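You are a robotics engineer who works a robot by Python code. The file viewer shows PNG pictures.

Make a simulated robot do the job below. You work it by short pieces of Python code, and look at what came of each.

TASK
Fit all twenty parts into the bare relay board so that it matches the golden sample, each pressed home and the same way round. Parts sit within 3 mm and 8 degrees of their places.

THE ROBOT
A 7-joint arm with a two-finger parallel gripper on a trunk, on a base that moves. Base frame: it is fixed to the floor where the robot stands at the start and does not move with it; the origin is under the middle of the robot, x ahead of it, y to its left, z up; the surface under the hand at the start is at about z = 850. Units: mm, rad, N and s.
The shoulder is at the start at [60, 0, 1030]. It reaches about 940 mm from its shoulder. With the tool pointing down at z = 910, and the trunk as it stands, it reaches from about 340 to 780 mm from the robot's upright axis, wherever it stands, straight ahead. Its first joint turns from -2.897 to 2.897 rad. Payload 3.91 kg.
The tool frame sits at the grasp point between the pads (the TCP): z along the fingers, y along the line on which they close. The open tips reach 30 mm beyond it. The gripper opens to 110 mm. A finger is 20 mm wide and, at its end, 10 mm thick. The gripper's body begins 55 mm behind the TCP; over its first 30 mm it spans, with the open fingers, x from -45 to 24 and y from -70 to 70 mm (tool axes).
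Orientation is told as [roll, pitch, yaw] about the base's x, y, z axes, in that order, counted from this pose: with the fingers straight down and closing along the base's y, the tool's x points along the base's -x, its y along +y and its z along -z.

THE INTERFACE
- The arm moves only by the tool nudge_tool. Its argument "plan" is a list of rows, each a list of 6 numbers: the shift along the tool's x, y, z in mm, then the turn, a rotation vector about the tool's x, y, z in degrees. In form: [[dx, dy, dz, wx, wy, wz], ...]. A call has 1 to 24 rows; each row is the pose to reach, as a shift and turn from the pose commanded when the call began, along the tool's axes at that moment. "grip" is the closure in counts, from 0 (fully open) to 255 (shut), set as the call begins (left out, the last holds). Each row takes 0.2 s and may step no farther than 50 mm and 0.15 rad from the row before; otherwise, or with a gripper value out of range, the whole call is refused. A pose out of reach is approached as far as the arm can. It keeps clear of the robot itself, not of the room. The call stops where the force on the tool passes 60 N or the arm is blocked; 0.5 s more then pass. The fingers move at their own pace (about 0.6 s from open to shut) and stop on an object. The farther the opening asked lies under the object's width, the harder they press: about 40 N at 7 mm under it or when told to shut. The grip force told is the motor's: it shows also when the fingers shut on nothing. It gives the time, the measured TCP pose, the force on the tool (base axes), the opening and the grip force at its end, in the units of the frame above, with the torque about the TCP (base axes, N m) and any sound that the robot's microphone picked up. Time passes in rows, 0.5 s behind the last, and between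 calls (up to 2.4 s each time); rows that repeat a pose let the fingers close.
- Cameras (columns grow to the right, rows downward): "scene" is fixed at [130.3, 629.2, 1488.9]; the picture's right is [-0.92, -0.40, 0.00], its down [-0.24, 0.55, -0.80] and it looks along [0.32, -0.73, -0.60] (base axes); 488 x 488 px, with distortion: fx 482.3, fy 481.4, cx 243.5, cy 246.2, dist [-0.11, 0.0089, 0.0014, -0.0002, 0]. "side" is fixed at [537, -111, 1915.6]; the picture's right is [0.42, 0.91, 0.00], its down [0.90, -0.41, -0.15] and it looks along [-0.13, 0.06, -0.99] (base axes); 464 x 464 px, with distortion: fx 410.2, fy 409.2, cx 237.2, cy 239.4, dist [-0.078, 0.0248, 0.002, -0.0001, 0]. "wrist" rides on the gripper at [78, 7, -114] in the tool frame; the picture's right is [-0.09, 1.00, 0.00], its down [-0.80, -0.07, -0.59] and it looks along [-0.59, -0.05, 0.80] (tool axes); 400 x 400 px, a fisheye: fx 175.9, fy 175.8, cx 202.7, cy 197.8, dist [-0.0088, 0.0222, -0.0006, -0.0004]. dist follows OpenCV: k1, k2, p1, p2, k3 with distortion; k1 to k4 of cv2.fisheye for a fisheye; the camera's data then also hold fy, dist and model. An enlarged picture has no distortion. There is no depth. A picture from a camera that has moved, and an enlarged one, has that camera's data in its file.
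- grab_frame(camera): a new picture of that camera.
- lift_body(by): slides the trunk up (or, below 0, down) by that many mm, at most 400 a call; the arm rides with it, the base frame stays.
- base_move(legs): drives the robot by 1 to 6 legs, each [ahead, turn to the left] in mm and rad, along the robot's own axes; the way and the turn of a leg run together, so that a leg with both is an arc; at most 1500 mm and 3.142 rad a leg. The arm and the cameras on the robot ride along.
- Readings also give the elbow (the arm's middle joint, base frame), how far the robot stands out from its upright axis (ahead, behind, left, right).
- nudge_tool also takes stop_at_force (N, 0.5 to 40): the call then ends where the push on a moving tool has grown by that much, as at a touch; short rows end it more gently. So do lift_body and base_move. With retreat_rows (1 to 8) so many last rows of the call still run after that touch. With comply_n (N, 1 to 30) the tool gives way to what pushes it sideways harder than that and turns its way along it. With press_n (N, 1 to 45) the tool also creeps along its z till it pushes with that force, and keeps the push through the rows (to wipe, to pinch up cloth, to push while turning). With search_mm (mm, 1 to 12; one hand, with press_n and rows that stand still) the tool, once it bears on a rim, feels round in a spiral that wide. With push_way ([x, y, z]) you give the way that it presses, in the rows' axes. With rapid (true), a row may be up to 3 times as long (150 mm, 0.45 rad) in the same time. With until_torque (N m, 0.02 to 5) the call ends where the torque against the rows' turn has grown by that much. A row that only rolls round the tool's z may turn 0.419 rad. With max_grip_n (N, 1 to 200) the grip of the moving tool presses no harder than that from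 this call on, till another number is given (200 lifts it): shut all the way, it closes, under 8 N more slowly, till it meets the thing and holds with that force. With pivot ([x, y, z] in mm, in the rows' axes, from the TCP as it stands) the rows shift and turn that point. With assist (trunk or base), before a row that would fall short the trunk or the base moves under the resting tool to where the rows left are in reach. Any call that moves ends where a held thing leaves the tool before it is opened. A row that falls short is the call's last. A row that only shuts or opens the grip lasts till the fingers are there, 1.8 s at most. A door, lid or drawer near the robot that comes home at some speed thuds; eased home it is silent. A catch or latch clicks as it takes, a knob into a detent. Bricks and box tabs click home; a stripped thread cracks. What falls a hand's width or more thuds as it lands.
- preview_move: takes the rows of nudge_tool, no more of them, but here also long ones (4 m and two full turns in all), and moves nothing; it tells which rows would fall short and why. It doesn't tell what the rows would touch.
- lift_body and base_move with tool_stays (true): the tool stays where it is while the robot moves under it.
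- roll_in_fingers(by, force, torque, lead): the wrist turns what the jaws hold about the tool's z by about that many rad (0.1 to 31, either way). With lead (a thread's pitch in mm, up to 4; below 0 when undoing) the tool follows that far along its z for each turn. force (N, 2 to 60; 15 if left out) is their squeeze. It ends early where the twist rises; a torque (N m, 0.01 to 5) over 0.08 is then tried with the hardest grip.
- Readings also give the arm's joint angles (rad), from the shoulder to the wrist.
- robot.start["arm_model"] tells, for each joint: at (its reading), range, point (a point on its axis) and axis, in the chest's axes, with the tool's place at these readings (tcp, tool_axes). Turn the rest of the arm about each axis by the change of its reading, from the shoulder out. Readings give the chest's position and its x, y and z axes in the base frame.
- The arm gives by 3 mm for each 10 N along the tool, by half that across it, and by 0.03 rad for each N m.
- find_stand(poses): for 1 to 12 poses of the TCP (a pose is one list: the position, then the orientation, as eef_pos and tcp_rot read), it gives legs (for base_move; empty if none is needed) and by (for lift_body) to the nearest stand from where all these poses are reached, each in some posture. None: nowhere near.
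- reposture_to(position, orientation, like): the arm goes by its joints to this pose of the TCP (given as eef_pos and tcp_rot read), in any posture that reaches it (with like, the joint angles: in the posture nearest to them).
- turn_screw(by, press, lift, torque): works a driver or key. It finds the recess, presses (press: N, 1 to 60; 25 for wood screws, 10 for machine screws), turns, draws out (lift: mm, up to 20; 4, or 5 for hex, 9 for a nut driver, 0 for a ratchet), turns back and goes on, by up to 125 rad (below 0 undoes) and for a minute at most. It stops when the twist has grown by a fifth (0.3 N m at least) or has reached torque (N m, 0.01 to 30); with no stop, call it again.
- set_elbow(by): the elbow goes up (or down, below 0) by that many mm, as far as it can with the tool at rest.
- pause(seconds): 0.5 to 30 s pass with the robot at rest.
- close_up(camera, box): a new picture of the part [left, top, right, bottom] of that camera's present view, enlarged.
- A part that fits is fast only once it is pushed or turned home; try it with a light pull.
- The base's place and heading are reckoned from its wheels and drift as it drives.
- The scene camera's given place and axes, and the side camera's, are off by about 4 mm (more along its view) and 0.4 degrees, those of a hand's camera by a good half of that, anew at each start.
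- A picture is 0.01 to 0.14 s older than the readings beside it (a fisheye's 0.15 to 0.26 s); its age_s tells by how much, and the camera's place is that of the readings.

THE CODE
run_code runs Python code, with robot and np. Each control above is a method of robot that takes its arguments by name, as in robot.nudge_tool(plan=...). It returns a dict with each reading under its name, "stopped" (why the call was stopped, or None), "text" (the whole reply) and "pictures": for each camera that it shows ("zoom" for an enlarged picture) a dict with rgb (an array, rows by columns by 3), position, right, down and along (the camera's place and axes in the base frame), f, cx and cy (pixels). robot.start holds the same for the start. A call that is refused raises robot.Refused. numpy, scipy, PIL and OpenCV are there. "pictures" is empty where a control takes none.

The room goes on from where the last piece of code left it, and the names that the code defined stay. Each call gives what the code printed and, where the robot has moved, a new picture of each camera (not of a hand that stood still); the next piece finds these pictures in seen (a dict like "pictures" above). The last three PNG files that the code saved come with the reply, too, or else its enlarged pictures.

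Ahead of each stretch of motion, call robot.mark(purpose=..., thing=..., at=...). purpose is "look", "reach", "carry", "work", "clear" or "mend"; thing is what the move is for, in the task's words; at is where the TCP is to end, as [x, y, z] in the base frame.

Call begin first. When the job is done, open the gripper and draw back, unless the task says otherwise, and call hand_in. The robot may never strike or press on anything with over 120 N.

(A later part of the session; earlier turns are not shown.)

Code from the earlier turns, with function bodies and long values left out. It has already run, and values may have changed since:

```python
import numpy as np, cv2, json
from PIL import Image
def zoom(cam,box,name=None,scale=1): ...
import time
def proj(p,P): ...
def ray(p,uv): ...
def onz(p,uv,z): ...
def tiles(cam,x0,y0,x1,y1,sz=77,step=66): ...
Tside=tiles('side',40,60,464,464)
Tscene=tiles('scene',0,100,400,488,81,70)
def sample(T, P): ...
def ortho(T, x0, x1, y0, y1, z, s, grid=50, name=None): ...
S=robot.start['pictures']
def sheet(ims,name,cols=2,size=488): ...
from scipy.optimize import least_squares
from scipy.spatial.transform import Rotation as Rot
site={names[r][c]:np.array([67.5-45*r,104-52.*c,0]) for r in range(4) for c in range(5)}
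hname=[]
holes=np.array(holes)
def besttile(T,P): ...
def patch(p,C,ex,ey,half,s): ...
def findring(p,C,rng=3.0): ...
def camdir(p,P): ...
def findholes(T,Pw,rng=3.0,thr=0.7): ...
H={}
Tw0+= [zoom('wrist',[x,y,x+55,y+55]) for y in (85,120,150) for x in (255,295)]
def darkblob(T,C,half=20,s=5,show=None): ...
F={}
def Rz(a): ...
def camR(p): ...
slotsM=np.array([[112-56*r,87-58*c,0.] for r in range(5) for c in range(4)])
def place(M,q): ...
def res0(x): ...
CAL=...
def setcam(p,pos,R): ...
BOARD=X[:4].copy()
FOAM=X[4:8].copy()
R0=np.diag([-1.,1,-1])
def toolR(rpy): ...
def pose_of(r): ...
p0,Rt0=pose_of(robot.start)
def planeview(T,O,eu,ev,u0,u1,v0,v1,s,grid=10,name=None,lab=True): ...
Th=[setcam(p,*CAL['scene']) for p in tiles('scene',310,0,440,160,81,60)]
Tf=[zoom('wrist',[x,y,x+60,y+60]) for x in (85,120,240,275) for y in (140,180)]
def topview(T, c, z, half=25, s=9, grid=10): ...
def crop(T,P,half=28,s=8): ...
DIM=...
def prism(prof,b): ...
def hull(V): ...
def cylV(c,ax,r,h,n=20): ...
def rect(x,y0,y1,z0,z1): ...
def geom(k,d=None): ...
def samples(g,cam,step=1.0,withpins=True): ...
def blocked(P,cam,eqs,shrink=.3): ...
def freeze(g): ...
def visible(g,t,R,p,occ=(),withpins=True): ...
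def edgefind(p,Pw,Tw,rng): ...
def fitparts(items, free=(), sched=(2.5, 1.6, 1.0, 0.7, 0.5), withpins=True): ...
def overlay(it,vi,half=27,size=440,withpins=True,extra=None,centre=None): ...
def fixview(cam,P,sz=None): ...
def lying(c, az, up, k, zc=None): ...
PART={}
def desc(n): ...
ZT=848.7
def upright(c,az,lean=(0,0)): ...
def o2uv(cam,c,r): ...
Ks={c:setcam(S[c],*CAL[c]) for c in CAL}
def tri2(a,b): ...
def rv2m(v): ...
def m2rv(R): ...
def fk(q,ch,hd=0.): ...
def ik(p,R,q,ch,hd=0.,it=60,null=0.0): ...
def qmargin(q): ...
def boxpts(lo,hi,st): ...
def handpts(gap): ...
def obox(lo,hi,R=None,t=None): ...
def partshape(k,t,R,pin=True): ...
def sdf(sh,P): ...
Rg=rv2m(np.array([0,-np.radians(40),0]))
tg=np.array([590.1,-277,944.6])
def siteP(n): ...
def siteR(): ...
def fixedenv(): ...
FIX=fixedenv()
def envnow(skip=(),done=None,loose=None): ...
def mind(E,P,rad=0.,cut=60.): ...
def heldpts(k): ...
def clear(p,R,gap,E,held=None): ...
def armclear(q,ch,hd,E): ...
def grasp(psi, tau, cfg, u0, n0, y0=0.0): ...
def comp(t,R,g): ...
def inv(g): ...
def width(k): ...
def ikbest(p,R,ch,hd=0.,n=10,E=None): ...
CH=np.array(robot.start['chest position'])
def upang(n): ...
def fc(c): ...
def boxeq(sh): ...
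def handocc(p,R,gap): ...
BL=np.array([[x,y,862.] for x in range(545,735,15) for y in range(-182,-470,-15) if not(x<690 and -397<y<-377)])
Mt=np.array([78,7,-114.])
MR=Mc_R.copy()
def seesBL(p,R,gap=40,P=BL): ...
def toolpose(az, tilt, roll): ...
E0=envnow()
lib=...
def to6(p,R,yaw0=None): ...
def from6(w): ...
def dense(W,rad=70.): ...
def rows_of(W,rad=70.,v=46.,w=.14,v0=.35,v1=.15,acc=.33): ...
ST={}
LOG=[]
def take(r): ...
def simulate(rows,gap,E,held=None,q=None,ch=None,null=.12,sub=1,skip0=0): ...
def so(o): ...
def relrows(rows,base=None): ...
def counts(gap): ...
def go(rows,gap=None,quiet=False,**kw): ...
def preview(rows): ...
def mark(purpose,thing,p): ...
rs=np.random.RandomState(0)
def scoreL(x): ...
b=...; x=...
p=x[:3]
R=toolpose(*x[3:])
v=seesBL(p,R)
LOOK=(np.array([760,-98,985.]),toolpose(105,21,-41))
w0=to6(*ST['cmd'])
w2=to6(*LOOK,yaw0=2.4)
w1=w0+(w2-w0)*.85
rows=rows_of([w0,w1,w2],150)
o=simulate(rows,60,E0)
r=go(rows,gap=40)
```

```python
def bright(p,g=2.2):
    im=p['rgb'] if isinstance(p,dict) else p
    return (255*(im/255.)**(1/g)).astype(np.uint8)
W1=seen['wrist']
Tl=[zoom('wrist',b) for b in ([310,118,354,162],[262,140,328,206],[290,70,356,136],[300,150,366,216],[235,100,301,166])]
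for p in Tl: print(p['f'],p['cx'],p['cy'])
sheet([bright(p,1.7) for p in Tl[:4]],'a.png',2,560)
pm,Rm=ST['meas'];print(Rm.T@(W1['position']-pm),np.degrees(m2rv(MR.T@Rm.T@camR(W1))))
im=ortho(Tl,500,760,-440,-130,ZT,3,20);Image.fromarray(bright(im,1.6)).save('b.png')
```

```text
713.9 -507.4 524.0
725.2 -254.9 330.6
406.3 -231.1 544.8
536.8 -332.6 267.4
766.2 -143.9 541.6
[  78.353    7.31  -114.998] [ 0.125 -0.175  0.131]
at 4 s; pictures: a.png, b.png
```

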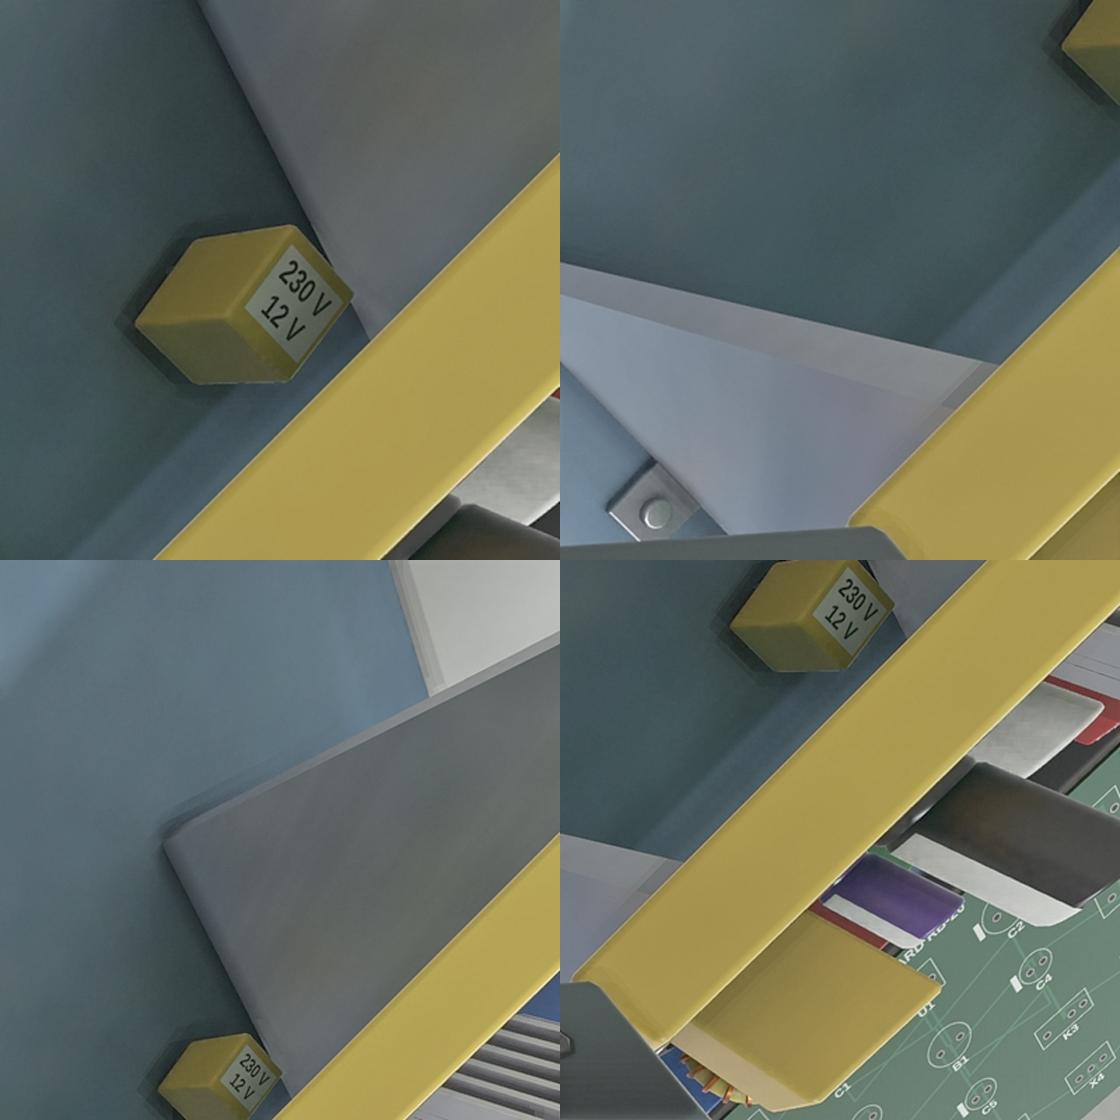

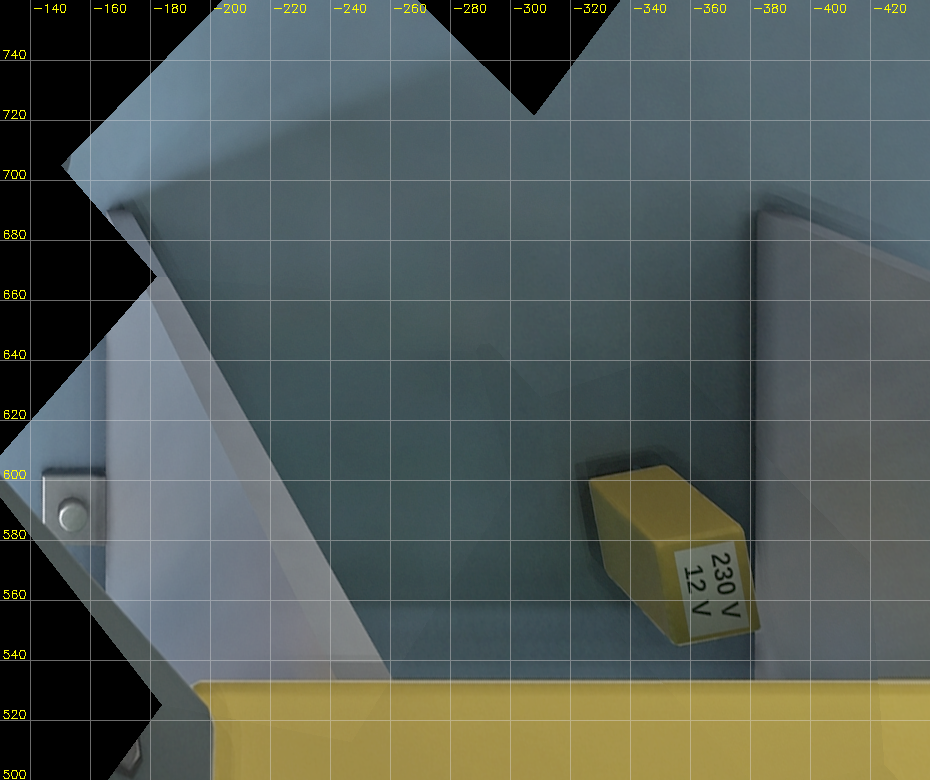

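```python
p=Tl[0];pb=dict(p);pb['rgb']=bright(p,1.7)
print(onz(p,np.array([[135,322],[196,238],[195,384]])*400/560,ZT+7),onz(p,np.array([[230,318],[293,226],[353,297],[290,381]])*400/560,ZT+7+26))
T1=dict(k='T',t=np.array([590,-334,ZT+7.]),R=Rz(np.radians(-82)),views=[(pb,())]);T1['prior']=(T1['t'].copy(),T1['R'].copy(),np.array([8,8,.3]),np.array([.005,.005,.2]))
# sizes from the sample's transformer
TG=dict(k='T',t=tg+Rg@site['T1'],R=Rg.copy(),views=[(setcam(besttile(Tside,tg+Rg@site['T1']),*CAL['side']),()),(setcam(besttile(Tscene,tg+Rg@site['T1']),*CAL['scene']),())])
fitparts([TG],[('T','a'),('T','b'),('T','h')],sched=(3,2,1.5,1),withpins=False);print(DIM['T'],TG['t'],tg+Rg@site['T1'])
fitparts([T1],sched=(4,3,2,1.5,1),withpins=False);PART['T']=T1;print(desc('T'),np.degrees(np.arctan2(T1['R'][1,0],T1['R'][0,0])))
a=zoom('side',[110,0,300,190]);b=zoom('scene',[310,250,488,488])
sheet([overlay(T1,0,withpins=False),overlay(TG,0,withpins=False),overlay(TG,1,withpins=False)],'a.png',3,400)
ortho([setcam(a,*CAL['side'])],-250,230,-260,260,870,2,50,'b.png')
planeview([setcam(zoom('scene',[290,330,488,488]),*CAL['scene'])],np.array([0,200.,0]),np.array([-1.,0,0]),np.array([0,0,-1.]),-220,120,-900,-700,3,20,'c.png');
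```

```text
[[ 605.455 -320.953  855.7  ]
 [ 610.196 -346.163  855.7  ]
 [ 575.321 -326.007  855.7  ]] [[ 604.923 -319.963  881.7  ]
 [ 610.87  -344.011  881.7  ]
 [ 581.25  -348.973  881.7  ]
 [ 576.425 -325.138  881.7  ]]
{'a': np.float64(26.865714621709156), 'b': np.float64(31.93478095062846), 'h': np.float64(26.18232447973986)} [ 641.943 -172.815  987.358] [ 641.808 -173.     987.988]
T: t=[ 592.4 -336.3  855.5] az=81.4 el=89.8 up=-20.5 sd=[0.22 0.31 0.29 0.25 0.27 0.42] -78.0816632577537
at 4 s; pictures: a.png, b.png, c.png
```

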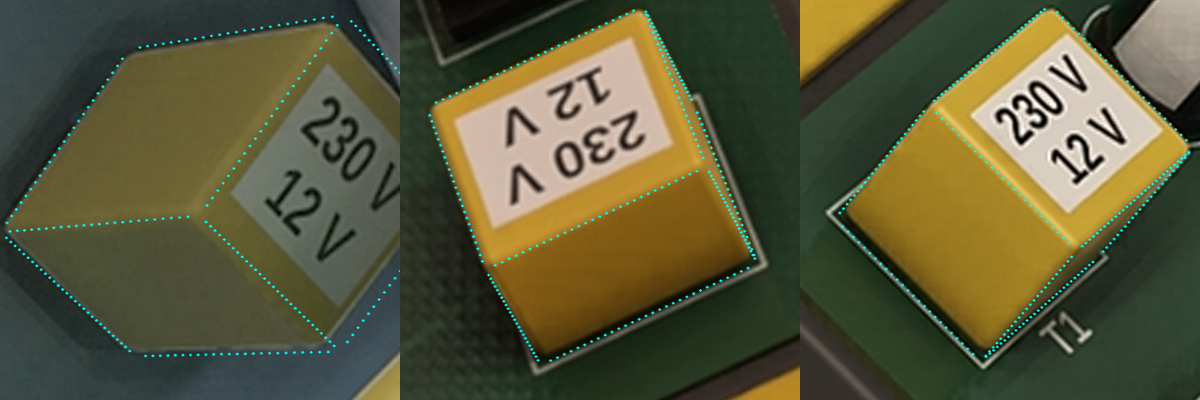

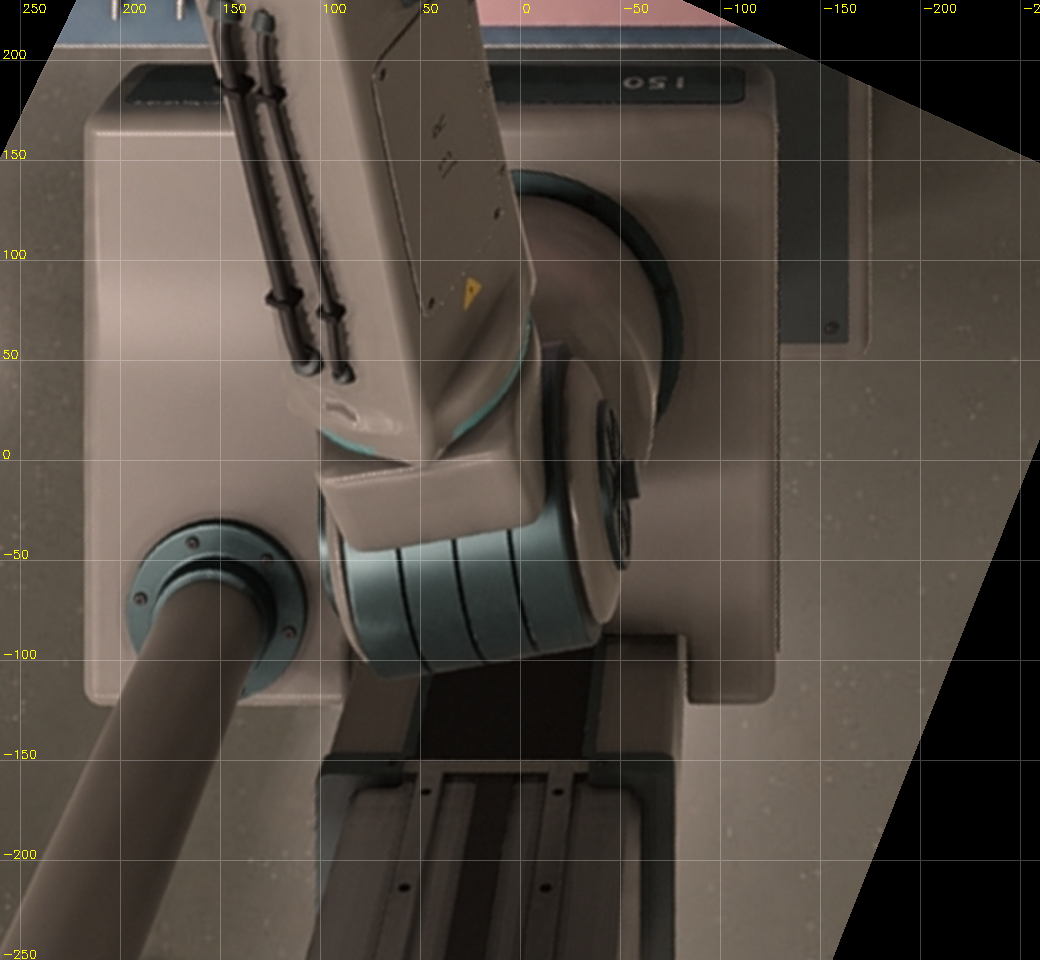

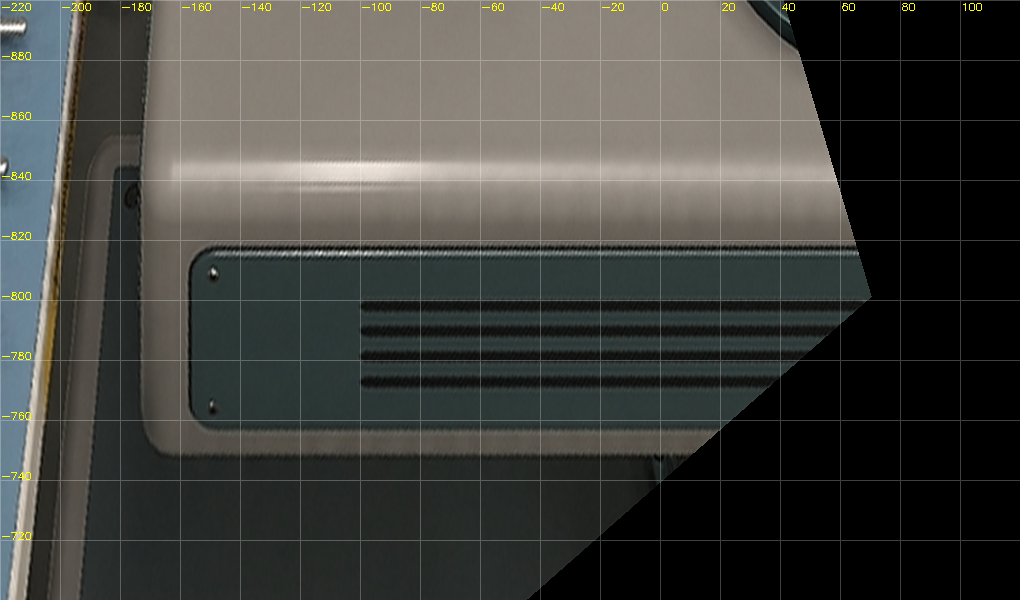

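```python
t_,R_,P_,A_=fk(ST['q'],ST['ch']);print(t_-ST['meas'][0],P_,A_)
Ta=[setcam(p,*CAL['scene']) for p in [zoom('scene',[x,y,x+130,y+130]) for x,y in((30,60),(130,60),(40,110))]]
Tb=[setcam(p,*CAL['side']) for p in [zoom('side',[x,y,x+130,y+130]) for x,y in((250,334),(250,230),(230,140))]]
f=A_[4];j6=A_[5];nn=np.cross(f,j6);print(f,j6,nn,(P_[3]-P_[5])@np.array([f,j6,nn]).T,(P_[4]-P_[5])@np.array([f,j6,nn]).T)
i1=planeview(Ta,P_[5],-f,-nn*np.sign(nn[2]),-90,420,-120,260,2.4,20);i2=planeview(Tb,P_[5],-f,j6,-90,420,-130,130,2.4,20)
Image.fromarray(np.vstack([i1,i2])).save('a.png')
```

```text
[-0.438 -0.699  1.942] [[  60.2     -0.8    869.8  ]
 [  60.2     -0.8   1029.8  ]
 [ 154.817   15.58  1091.202]
 [ 396.206   37.562 1207.104]
 [ 513.274   27.092 1219.821]
 [ 740.965  -26.363 1175.99 ]
 [ 747.493  -50.619 1110.653]] [[ 0.     0.    -1.   ]
 [-0.17   0.985  0.   ]
 [ 0.83   0.143  0.539]
 [ 0.126  0.893 -0.433]
 [ 0.957 -0.225 -0.184]
 [ 0.155  0.931 -0.33 ]
 [ 0.093 -0.347 -0.933]]
[ 0.957 -0.225 -0.184] [ 0.155  0.931 -0.33 ] [0.246 0.287 0.926] [-349.982   -4.24   -37.526] [-237.953   -0.027    0.   ]
at 4 s; pictures: a.png
```

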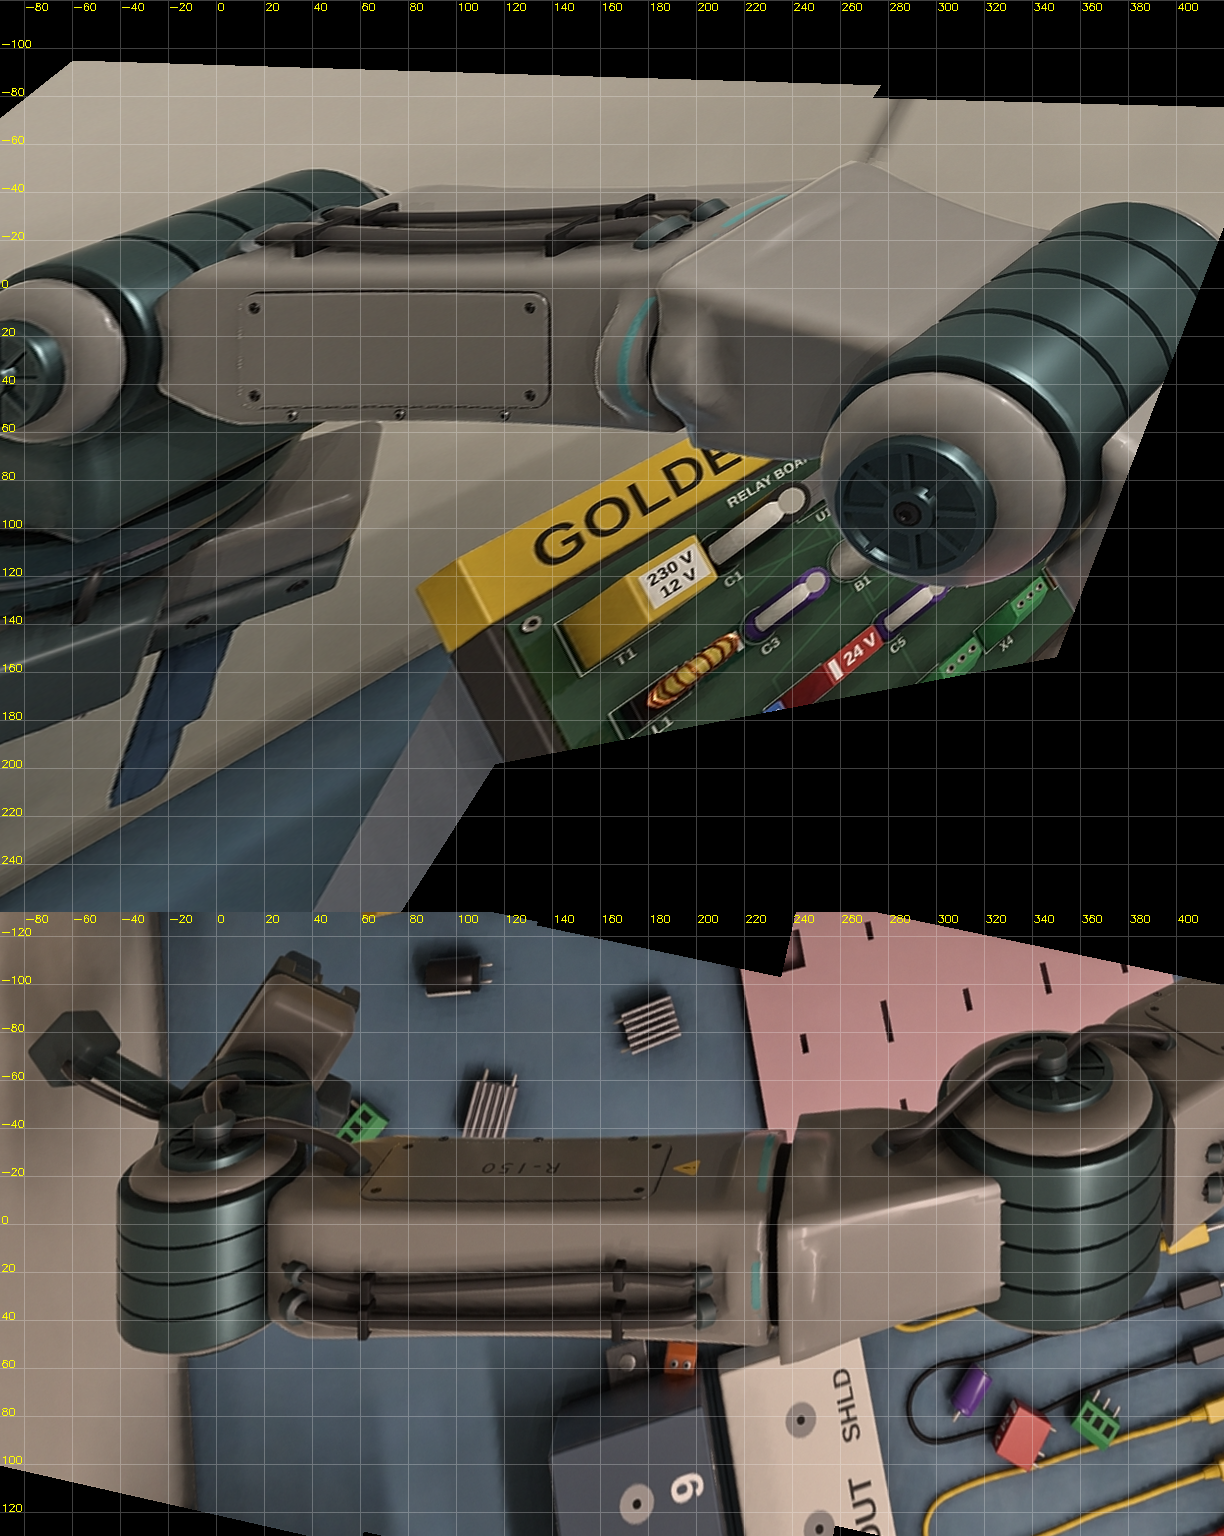

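```python
PART['T']['t']=np.array([592.5,-335.5,855.7])
_SP=np.array([[0,0,-118,38],[0,0,-152,45],[0,0,-205,40],[82,7,-119,19],[50,7,-122,8],[60,7,-144,6]],float)
def armclear(q,ch,hd,E):
    t,R,P,A=fk(q,ch,hd);pts=[P[3]*s+P[1]*(1-s) for s in(.4,.6,.8)]+[P[3]+A[3]*s for s in(-30,30)]+[(P[3]+P[4])/2]+[P[4]*s+P[5]*(1-s) for s in(.2,.35,.5,.65,.8,1)]+[P[5]+A[5]*s for s in(-20,20)]
    return mind(E,np.array(pts),np.array([60,60,60,55,55,55,44,44,44,44,45,50,41,41.]),cut=150.)
ET=envnow(['T']);ET2={k:v for k,v in ET.items() if k in('table','wallB','wallR','gold','goldparts','wedge')}
T=PART['T']
for cfg in 'FT':
  for tau in(52,56,60,65,70,75):
    for dpsi in(0,10,-12):
        u0=10*np.sin(np.radians(tau))+0;p,R=comp(T['t'],T['R'],grasp(90+dpsi,tau,cfg,u0,8));c=clear(p,R,42,ET2)
        if min(c[0][0],c[1][0])<2: continue
        o=[]
        for dx,dy in((150,0),(200,0),(260,0),(150,-170),(200,-170),(260,-170)):
            r=ikbest(p,R,CH+[dx,dy,130],n=8);r=sorted([(armclear(q,CH+[dx,dy,130],0,ET2)[0],m) for m,q in r],reverse=True);o.append((round(r[0][0]),round(float(r[0][1]),2)) if r else None)
        print(cfg,tau,dpsi,fc(c),(p-205*R[:,2]).round(),o)
```

```text
F 52 10 6.9:table 3.3:gold [ 772. -263. 1008.] [(9, 0.7), (16, 0.75), (23, 0.78), (8, 0.64), (14, 0.68), (21, 0.66)]
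F 56 10 6.9:table 6.1:wedge [ 781. -259.  995.] [(7, 0.63), (19, 0.73), (28, 0.69), (7, 0.61), (17, 0.66), (25, 0.7)]
at 4 s; pictures: none, as the robot has not moved
```

```python
def tpose(x,cfg):
    az,tau,u0,n0,roll=x[:5];p,R=comp(T['t'],np.eye(3),grasp(az,tau,cfg,u0,n0));R2=R@rv2m(np.array([0,0,np.radians(roll)]));return p,R2
def optT(cfg,dx,dy,rollmax=0.,N=500,seed=0,x=None,hd=0.):
    rs=np.random.RandomState(seed);x=np.array([25,60,9,7,0.]) if x is None else x;ch=CH+[dx,dy,130];lo=np.array([0,45,4,0,-rollmax]);hi=np.array([50,85,18,8,rollmax])
    r=ikbest(*tpose(x,cfg),ch,hd,n=12)
    if not r: return None
    q=max(r,key=lambda a:armclear(a[1],ch,hd,ET2)[0])[1]
    def sc(x,q):
        p,R=tpose(x,cfg);q,e=ik(p,R,q,ch,hd,12)
        c=clear(p,R,46,ET2);a=armclear(q,ch,hd,ET2)
        return min(c[0][0]*3,c[1][0],a[0]*.7)-e-100*max(0,.15-qmargin(q).min()),q,c,a
    b=sc(x,q)
    for i in range(N):
        y=np.clip(x+rs.randn(5)*[3,3,2,2,4]*rs.rand(),lo,hi);s=sc(y,b[1]+rs.randn(7)*.04*rs.rand())
        if s[0]>b[0]: x,b=y,s
    return x,b
t=time.time()
for cfg,dx,dy,rm in(('F',260,0,0),('F',260,0,20),('F',200,0,0),('F',260,-150,0),('F',260,120,0),('T',260,0,0),('T',260,0,20)):
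    o=optT(cfg,dx,dy,rm)
    if o: x,b=o;p,R=tpose(x,cfg);print(cfg,dx,dy,x.round(1),round(b[0],1),b[1].round(2),fc(b[2]),fc([b[3]]),(p-205*R[:,2]).round())
print(time.time()-t)
```

```text
F 260 0 [23.9 57.2  9.2  8.   0. ] 9.0 [ 0.    1.27 -0.7   1.65 -0.09  1.03  2.29] 7.8:table 9.0:gold 27.2:gold [ 780. -252.  992.]
F 260 0 [23.4 57.   9.2  7.9  8.5] 10.2 [-0.03  1.3  -0.76  1.65 -0.01  1.04  2.38] 3.8:table 10.2:gold 27.6:gold [ 781. -254.  993.]
F 200 0 [23.9 57.2  9.2  8.   0. ] 9.0 [ 0.04  1.3  -0.65  1.43 -0.11  1.21  2.31] 7.8:table 9.0:gold 18.0:gold [ 780. -252.  992.]
F 260 -150 [23.8 57.1  9.1  7.9  0. ] 9.0 [-0.34  1.23 -0.71  1.85  0.12  1.08  2.35] 7.7:table 9.0:gold 25.2:gold [ 780. -253.  992.]
F 260 120 [23.8 57.   8.7  7.8  0. ] 9.0 [ 0.21  1.39 -0.79  1.36 -0.06  1.08  2.11] 7.3:table 9.0:gold 24.9:gold [ 780. -253.  992.]
T 260 0 [28.4 55.6 10.1  7.3  0. ] -10.4 [ 0.21  1.11 -0.37  1.72 -0.51  1.02 -0.56] 8.8:table -10.4:gold 17.9:gold [ 769. -240.  999.]
T 260 0 [25.7 56.7 12.8  4.9  8.4] -9.6 [ 0.21  1.13 -0.39  1.69 -0.46  1.07 -0.43] 7.5:table -9.6:gold 21.1:gold [ 774. -248.  998.]
30.313935041427612
at 4 s; pictures: none, as the robot has not moved
```

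```python
def wzoom_at(P,sz=60,pic=None):
    pic=pic or WP();uv=proj(pic,P)[0];x=int(np.clip(uv[0]-sz/2,0,400-sz));y=int(np.clip(uv[1]-sz/2,0,400-sz));return zoom('wrist',[x,y,x+sz,y+sz])
def WP(): return robot.grab_frame(camera='wrist')['pictures']['wrist']
Wp=WP();print(Wp['position'],W1['position'])
Hw=place(holes,BOARD)
Tq=[wzoom_at(siteP(s),26,Wp) for s in('C2','B1','K3','X4','C5','L2')]
print([round(p['f']) for p in Tq])
h2=findholes(Tq,Hw,rng=7,thr=.75)
for i,v in h2.items(): print(hname[i],(v[0]-Hw[i]).round(1),round(float(v[2]),2),end='; ')
i1=ortho(Tq,220,430,-440,-160,865,3,0)
Th2=[fixview('scene',ST['meas'][0]),fixview('side',ST['meas'][0])]
pm,Rm=ST['meas'];g=ST['gap']/2
tips=np.array([[x,s*y,30] for x in(-10,10) for s in(1,-1) for y in(g,g+10)]+[[x,y,-55] for x in(-24,24) for y in(-70,70)])@Rm.T+pm
def drawpts(p,P):
    im=cv2.resize(p['rgb'],None,fx=1.5,fy=1.5,interpolation=cv2.INTER_CUBIC)
    for u in proj(p,P): cv2.circle(im,tuple(int(round(16*((v+.5)*1.5-.5))) for v in u),30,(0,255,255),-1,cv2.LINE_AA,4)
    return im
sheet([i1]+[drawpts(p,tips) for p in Th2],'a.png',3,600)
```

```text
[ 802.9 -109.7 1114.8] [ 802.9 -109.7 1114.8]
[1109, 1137, 1008, 960, 1079, 955]
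C3 [-3.4 -1.8  0. ] 0.82; C3 [-3.4  5.8  0. ] 0.82; C4 [-3.5  0.6  0. ] 0.8; C5 [-2.  -0.5  0. ] 0.81;
at 4 s; pictures: a.png
```

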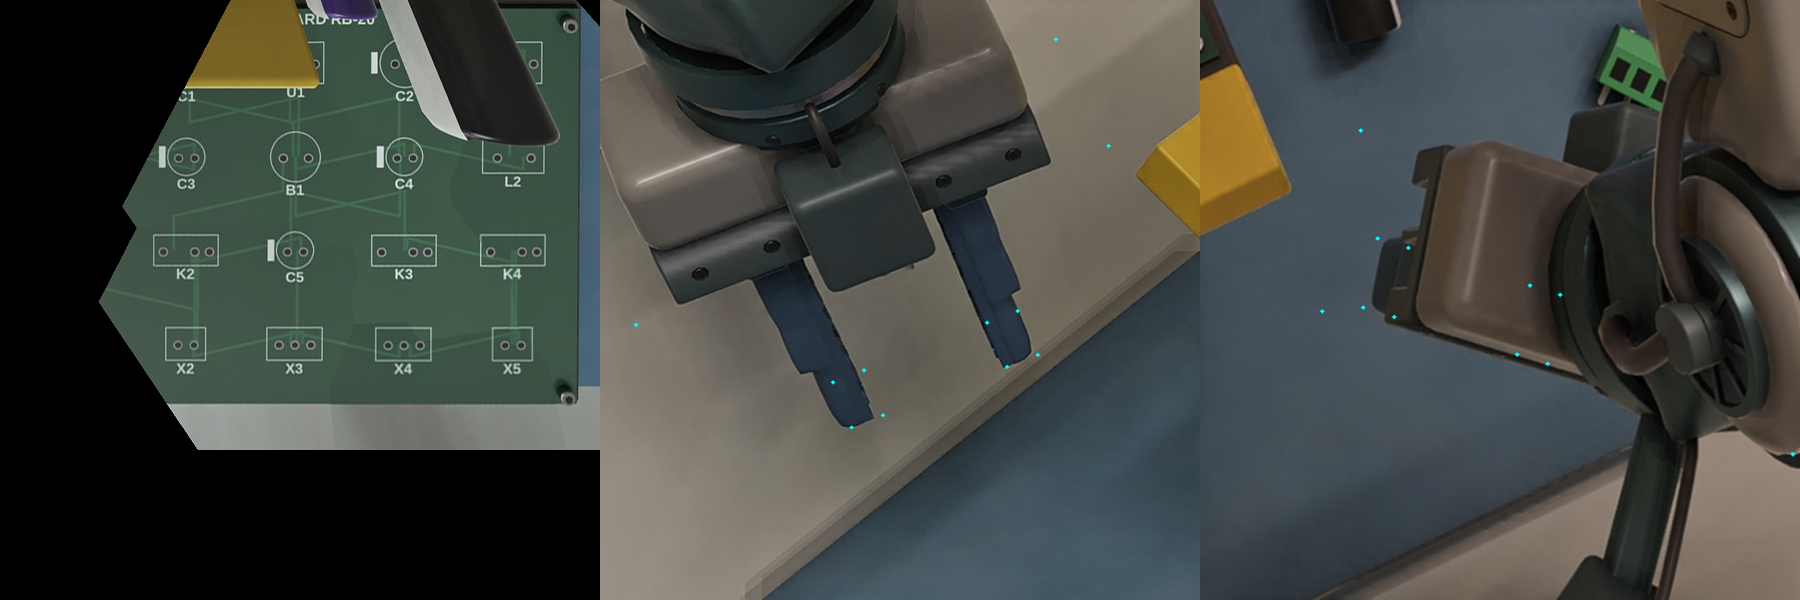

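```python
def fingerlines(g):
    L=[]
    for s in(1,-1):
        y=s*g/2
        L+=[([-10,y,-20],[-10,y,30]),([-10,y,30],[10,y,30]),([10,y,-20],[10,y,30]),([10,y,30],[10,y+s*10,30]),([10,y+s*10,30],[10,y+s*10,0]),([10,y+s*15,0],[10,y+s*15,-20]),([-10,y,30],[-10,y+s*10,30]),([-10,y+s*10,30],[10,y+s*10,30]),([-10,y+s*10,30],[-10,y+s*10,0])]
    return np.vstack([np.linspace(a,b,int(np.linalg.norm(np.subtract(a,b))/1.2)+1) for a,b in L])
def drawpts(p,P,k=1.5,r=12):
    im=cv2.resize(p['rgb'],None,fx=k,fy=k,interpolation=cv2.INTER_CUBIC)
    for u in proj(p,P): cv2.circle(im,tuple(int(round(16*((v+.5)*k-.5))) for v in u),r,(255,255,0),-1,cv2.LINE_AA,4)
    return im
def intool(p): return setcam(p,Mt,MR)
Fz=[zoom('wrist',[145,155,195,205]),zoom('wrist',[208,152,258,202])]
for p in Fz: p['rgb']=bright(p,1.6)
g=ST['gap'];sc2=fixview('scene',pm+20*Rm[:,2],48)
sheet([drawpts(intool(p),fingerlines(g)) for p in Fz]+[drawpts(sc2,fingerlines(g)@Rm.T+pm)]+[drawpts(intool(p),fingerlines(110.1)) for p in (Tf[0],Tf[6])]+[drawpts(besttile(Th,p0+10*Rt0[:,2]),fingerlines(110.1)@Rt0.T+p0)],'a.png',3,600)
```

```text
at 4 s; pictures: a.png
```

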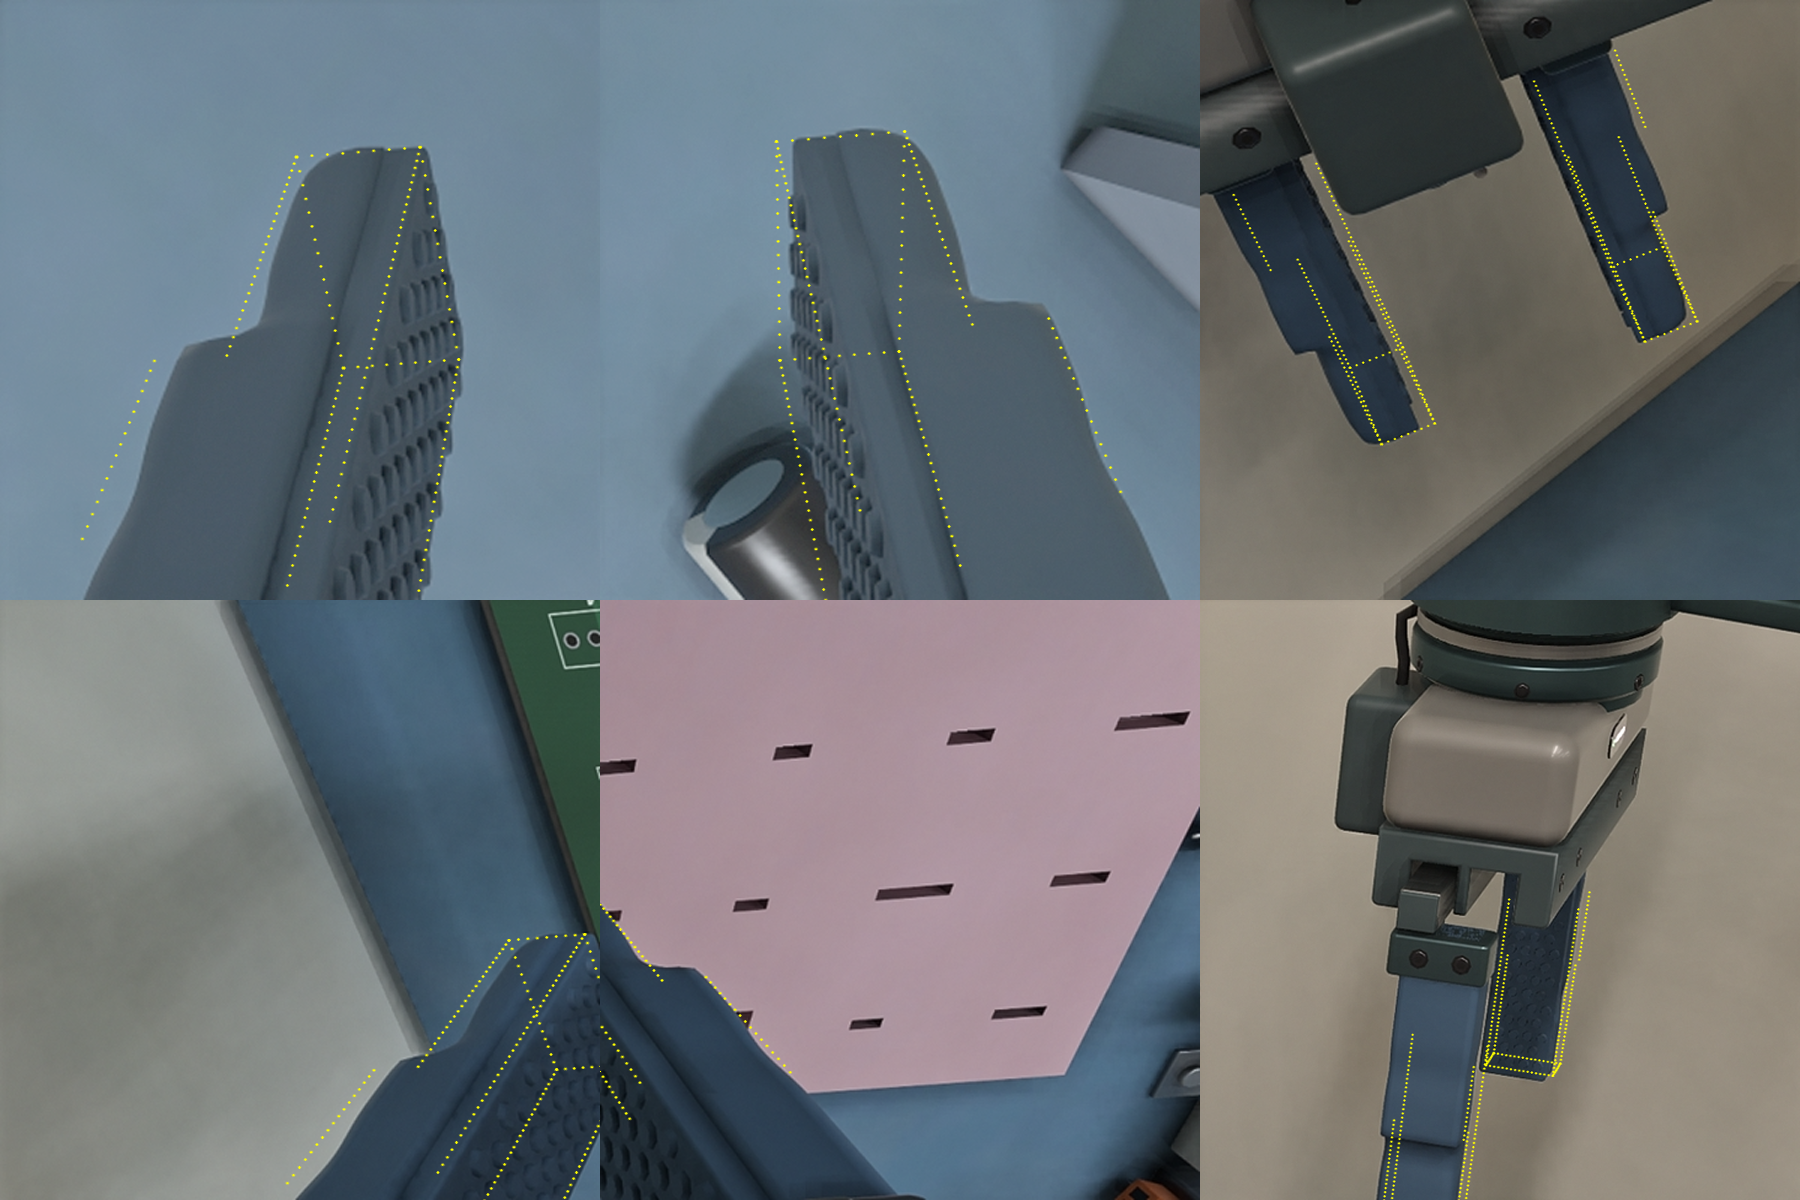

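```python
lib=r'''
_B=np.vstack([boxpts([-24,-56,-100],[24,56,-55],7),boxpts([-45,-18,-98],[-24,18,-55],7)])
def bundle(verbose=True):
    nb=max(s['base'] for s in STN);n=len(STN)
    def unpack(x): return x[:4],x[4:8],x[8:20].reshape(2,6),x[20:26],x[26:26+6*nb].reshape(nb,6),x[26+6*nb:].reshape(n,6)
    def toolW(s,bs,d):
        # tool pose from the camera's reading and the nominal mount, then base drift and this reading's error
        R=s['Rc']@MR.T;p=s['pc']-R@Mt;R=rv2m(d[3:])@R;p=p+d[:3]
        if s['base']:
            b=bs[s['base']-1];B=rv2m(b[3:]);p=B@(p-s['ch'])+s['ch']+b[:3];R=B@R
        return p,R
    def dirres(P,pos,Rc,D,sg):
        Q=(P-pos)@Rc;return ((Q-D*np.linalg.norm(Q,axis=1)[:,None])/sg).ravel()
    def f(x):
        b,fo,cams,m,bs,ds=unpack(x);r=[cams[:,:3].ravel()/4,cams[:,3:].ravel()/.007,m[:3]/2.3,m[3:]/.004,(bs/[10,10,.3,.0005,.0005,.02]).ravel(),(ds/[.5,.5,.5,.002,.002,.002]).ravel()]
        C={}
        for k,nm in enumerate(('side','scene')):
            pos=S[nm]['position']+cams[k,:3];Rc=rv2m(cams[k,3:])@camR(S[nm]);C[nm]=(pos,Rc)
            for D,M,q,sg in((H[nm],holes,b,.08),(F[nm],slotsM,fo,.12)):
                idx=list(D);r.append(dirres(place(M[idx],q),pos,Rc,np.array([D[i][1] for i in idx]),sg))
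        mt=Mt+m[:3];mR=rv2m(m[3:])@MR
        r.append(dirres(np.array([[0,0,30.]]),mt,mR,TIPDIR,.25))
        for s,d in zip(STN,ds):
            p,R=toolW(s,bs,d);pos=p+R@mt;Rc=R@mR
            for D,M,q,sg in((s.get('H'),holes,b,s.get('sg',.08)),(s.get('F'),slotsM,fo,.12)):
                if D: idx=list(D);r.append(dirres(place(M[idx],q),pos,Rc,np.array([D[i][1] for i in idx]),sg))
            for nm,dr in s.get('tip',[]): r.append(dirres((p+30*R[:,2])[None],*C[nm],dr,.5))
        return np.concatenate(r)
    x0=np.r_[BOARD,FOAM,np.zeros(18+6*nb+6*n)];s=least_squares(f,x0,x_scale='jac');u=unpack(s.x);sd=unpack(np.sqrt(np.diag(np.linalg.inv(s.jac.T@s.jac))));dg=np.array([1,1,1,57.3,57.3,57.3])
    if verbose: print('board',u[0],sd[0],'\nfoam',u[1],'\nmount',u[3]*dg,sd[3]*dg,'\nbases',u[4]*dg,'\nstations',(u[5]*dg)[-8:],'rms',np.sqrt(np.mean(s.fun**2)))
    return u
def adopt(u):
    global BOARD,FOAM,MtC,MRC,ZT,tg,FIX,Ks
    old=(BOARD[:3].copy(),siteR());BOARD=u[0].copy();FOAM=u[1].copy();D=siteR()@old[1].T;d=BOARD[:3]-D@old[0]
    for k,nm in enumerate(('side','scene')): CAL[nm]=(S[nm]['position']+u[2][k,:3],rv2m(u[2][k,3:])@camR(S[nm]))
    MtC=Mt+u[3][:3];MRC=rv2m(u[3][3:])@MR
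    for it in PART.values(): it['t']=D@it['t']+d;it['R']=D@it['R'];it.pop('prior',None)
    for n in FIX: FIX[n]=[(a,D@b+d,D@c,e) for a,b,c,e in FIX[n]]
    ZT+=d[2];tg=D@tg+d;print('shift',d,np.degrees(m2rv(D)))
'''
open('lib4.py','w').write(lib);exec(lib)
h2=findholes(Tq,Hw+[-3.3,0,0],rng=2.5,thr=.6);print(len(h2))
h2={i:v for i,v in h2.items() if hname[i] not in('C2','U1','U2','C1','T1')}
def tipobs(p,P,off): return camdir(p,p['position']+ray(p,proj(p,P)[0]+off)[0]*100)
pz=intool(Fz[0]);TIPDIR=camdir(pz,np.array([0,.85,30.]))
tl=besttile(Th,p0+10*Rt0[:,2])
STN=[dict(base=0,ch=CH,pc=S['wrist']['position'],Rc=camR(S['wrist']),H=H['wrist'],F=F['wrist'],tip=[('scene',tipobs(tl,p0+30*Rt0[:,2],np.array([-7,7])*488/600))],eef=(p0,Rt0)),
     dict(base=0,ch=CH,pc=Wp['position'],Rc=camR(Wp),H=h2,sg=.2,tip=[('scene',tipobs(sc2,pm+30*Rm[:,2],np.array([-11,2])*488/600))],eef=(pm,Rm))]
u=bundle()
```

```text
3
board [ 323.684 -300.572  866.181    0.001] [0.493 0.49  0.558 0.002] 
foam [357.059 -33.562 861.731   0.001] 
mount [ 1.334 -1.037 -2.996 -0.017  0.081 -0.027] [0.395 0.378 0.464 0.083 0.093 0.108] 
bases [] 
stations [[-0.321  0.168  0.348  0.101 -0.055 -0.06 ]
 [ 0.384 -0.08  -0.279 -0.001 -0.097  0.111]] rms 0.618354423331976
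at 4 s; pictures: none, as the robot has not moved
```

```python
L=[]
for i in (14,15,16,26,28,30,33,41,44,47):
    p=besttile(Tq,Hw[i]+[-3.3,0,0])
    if p is None: continue
    im,g_=patch(p,Hw[i]+[-3.3,0,0],np.array([1.,0,0]),np.array([0,1.,0]),5.4,10);L.append(im);print(hname[i],findring(p,Hw[i]+[-3.3,0,0],2.5))
p=besttile(Tw0,Hw[26]);L.append(patch(p,Hw[26],np.array([1.,0,0]),np.array([0,1.,0]),5.4,10)[0])
sheet(L,'a.png',6,160)
```

```text
C3 (array([ 344.535, -244.853,  865.08 ]), np.float32(0.8210905))
C3 (array([ 344.512, -248.502,  865.08 ]), np.float32(0.39751306))
B1 (None, 0)
K2 (array([ 298.919, -248.836,  865.08 ]), np.float32(0.23344477))
C5 (array([ 300.98, -295.52,  865.08]), np.float32(0.8074902))
K3 (array([ 302.024, -337.633,  865.08 ]), np.float32(0.25233144))
K4 (None, 0)
X3 (array([ 252.774, -289.839,  865.08 ]), np.float32(0.15427431))
X4 (None, 0)
X5 (array([ 255.492, -396.658,  865.08 ]), np.float32(0.36429518))
at 4 s; pictures: a.png
```

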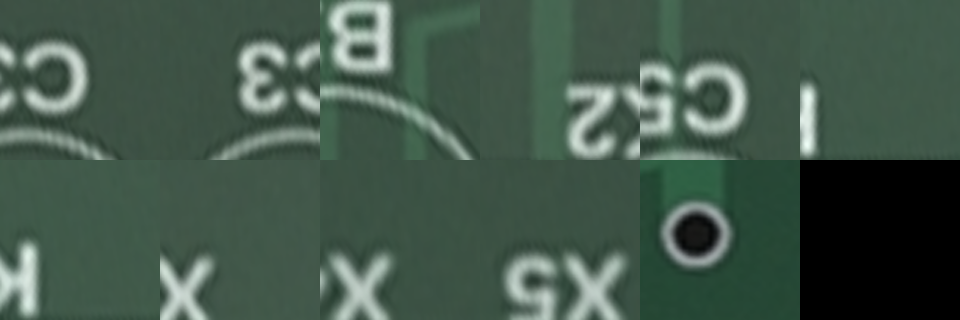

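```python
h2=findholes(Tq,Hw+[8.3,0,0],rng=3,thr=.85);print(len(h2),[(hname[i],(v[0]-Hw[i])[:2].round(1).tolist()) for i,v in h2.items()][::4])
STN[1]['H']=h2;u=bundle()
```

```text
18 [('C2', [7.3, 1.7]), ('B1', [8.4, 1.1]), ('K2', [9.7, 0.1]), ('K3', [9.6, 2.0]), ('X4', [11.1, 2.5])]
board [ 324.775 -300.502  865.279   -0.002] [0.459 0.473 0.527 0.002] 
foam [358.792 -33.575 860.836  -0.002] 
mount [ 1.279 -0.929 -2.491 -0.146 -0.067  0.059] [0.356 0.353 0.44  0.079 0.084 0.105] 
bases [] 
stations [[ 0.405  0.048 -0.249 -0.029  0.082 -0.111]
 [-0.416  0.039  0.346  0.008  0.167  0.046]] rms 0.523512722263331
at 4 s; pictures: none, as the robot has not moved
```

```python
adopt(u)
a=zoom('scene',[305,355,355,415]);b=zoom('scene',[330,280,375,365]);c=zoom('scene',[285,400,345,488])
sheet([bright(x,1.6) for x in(a,b,c)],'a.png',3,560)
Kc=setcam(S['scene'],*CAL['scene'])
print(onz(Kc,[[329.5,399.5],[326,396],[334,399]],0),onz(Kc,[[329.5,399.5]],20))
for z in(100,200,300,400): print(z,onz(Kc,[[318,418]],z))
print(robot.find_stand(poses=[list(tpose([23.9,57.2,9.2,8,0],'F')[0])+list(Rot.from_matrix(tpose([23.9,57.2,9.2,8,0],'F')[1]@R0.T).as_euler('xyz'))])['text'])
```

```text
shift [-0.09  -0.971  0.199] [ 0.    0.   -0.12]
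[[ 259.16  -462.085    0.   ]
 [ 275.21  -471.951    0.   ]
 [ 244.554 -470.502    0.   ]] [[ 257.439 -447.442   20.   ]]
100 [[ 265.632 -304.146  100.   ]]
200 [[ 255.936 -237.063  200.   ]]
300 [[ 246.24 -169.98  300.  ]]
400 [[ 236.544 -102.896  400.   ]]
legs: [[225.0, 0.0]]
by: -200.0
at 4 s; pictures: scene, wrist, side, a.png
```

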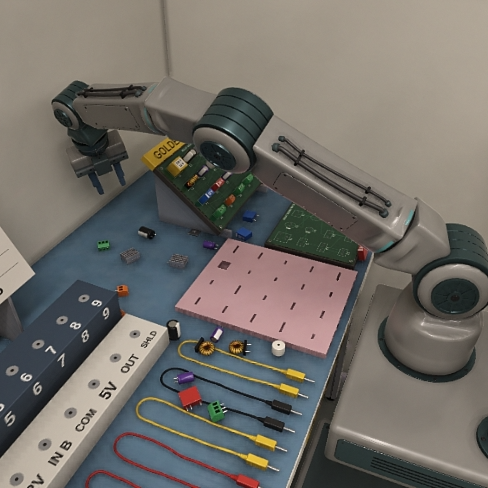

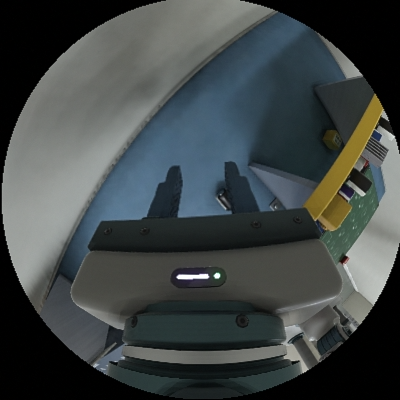

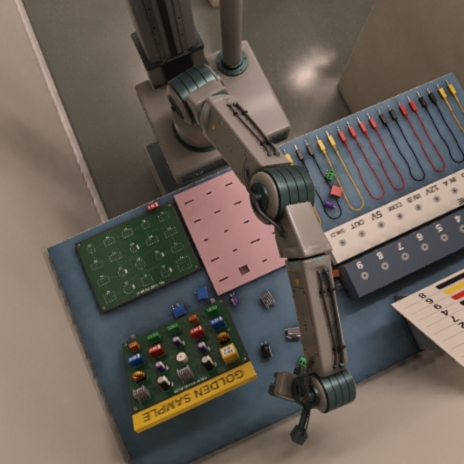

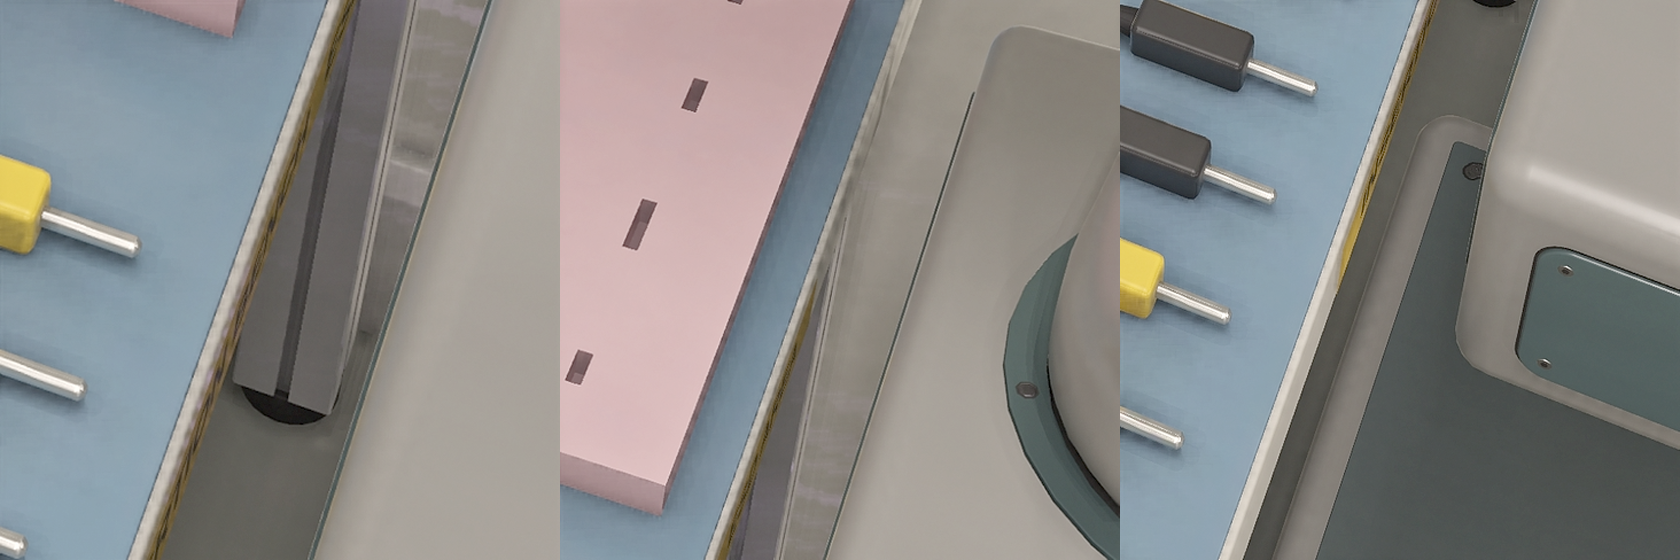

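```python
for nl in(0,.02,.05):
    print(nl,simulate(rows,40,None,q=np.array(robot.start['joint angles']),null=nl)['q'].round(2))
print(ST['q'])
mark('reach','transformer T1 under the golden sample',ST['meas'][0]+[0,0,135])
r=robot.lift_body(by=135);take(r);print(r['text'])
planeview([setcam(zoom('scene',[290,230,488,428]),*CAL['scene'])],np.array([0,217.,0]),np.array([-1.,0,0]),np.array([0,0,-1.]),-240,100,-1040,-780,3,20,'c.png');
```

```text
0 [-0.18  1.01 -0.58  0.85  0.15  1.23 -2.58]
0.02 [-0.08  0.97 -0.31  0.84 -0.1   1.23 -2.48]
0.05 [ 0.01  0.96 -0.08  0.84 -0.3   1.24 -2.39]
[-0.171  1.002 -0.539  0.846  0.113  1.225 -2.564]
clock: 6.7
eef_pos: [759.5, -97.1, 1118.9]
tcp_rot: [0.21, 0.301, 2.453]
force: [0.0, 0.4, 0.2]
wrist_torque: [0.0, 0.02, 0.0]
finger_gap: 39.9
grasp_force: 0.0
joint angles: [-0.18, 1.007, -0.564, 0.845, 0.136, 1.227, -2.571]
elbow: [393.9, 37.9, 1337.6]
trunk travel left (down, up): [-610.0, 0.0]
robot x, y, heading: [-1.4, -0.9, 0.0]
stands out: [826.0, 250.0, 258.0, 258.0]
chest position: [0.1, 0.7, 1163.9]
chest axes: [[1.0, 0.0, -0.0001], [0.0, 1.0, -0.0001], [0.0001, 0.0001, 1.0]]
at 7 s; pictures: scene, wrist, side, c.png
```

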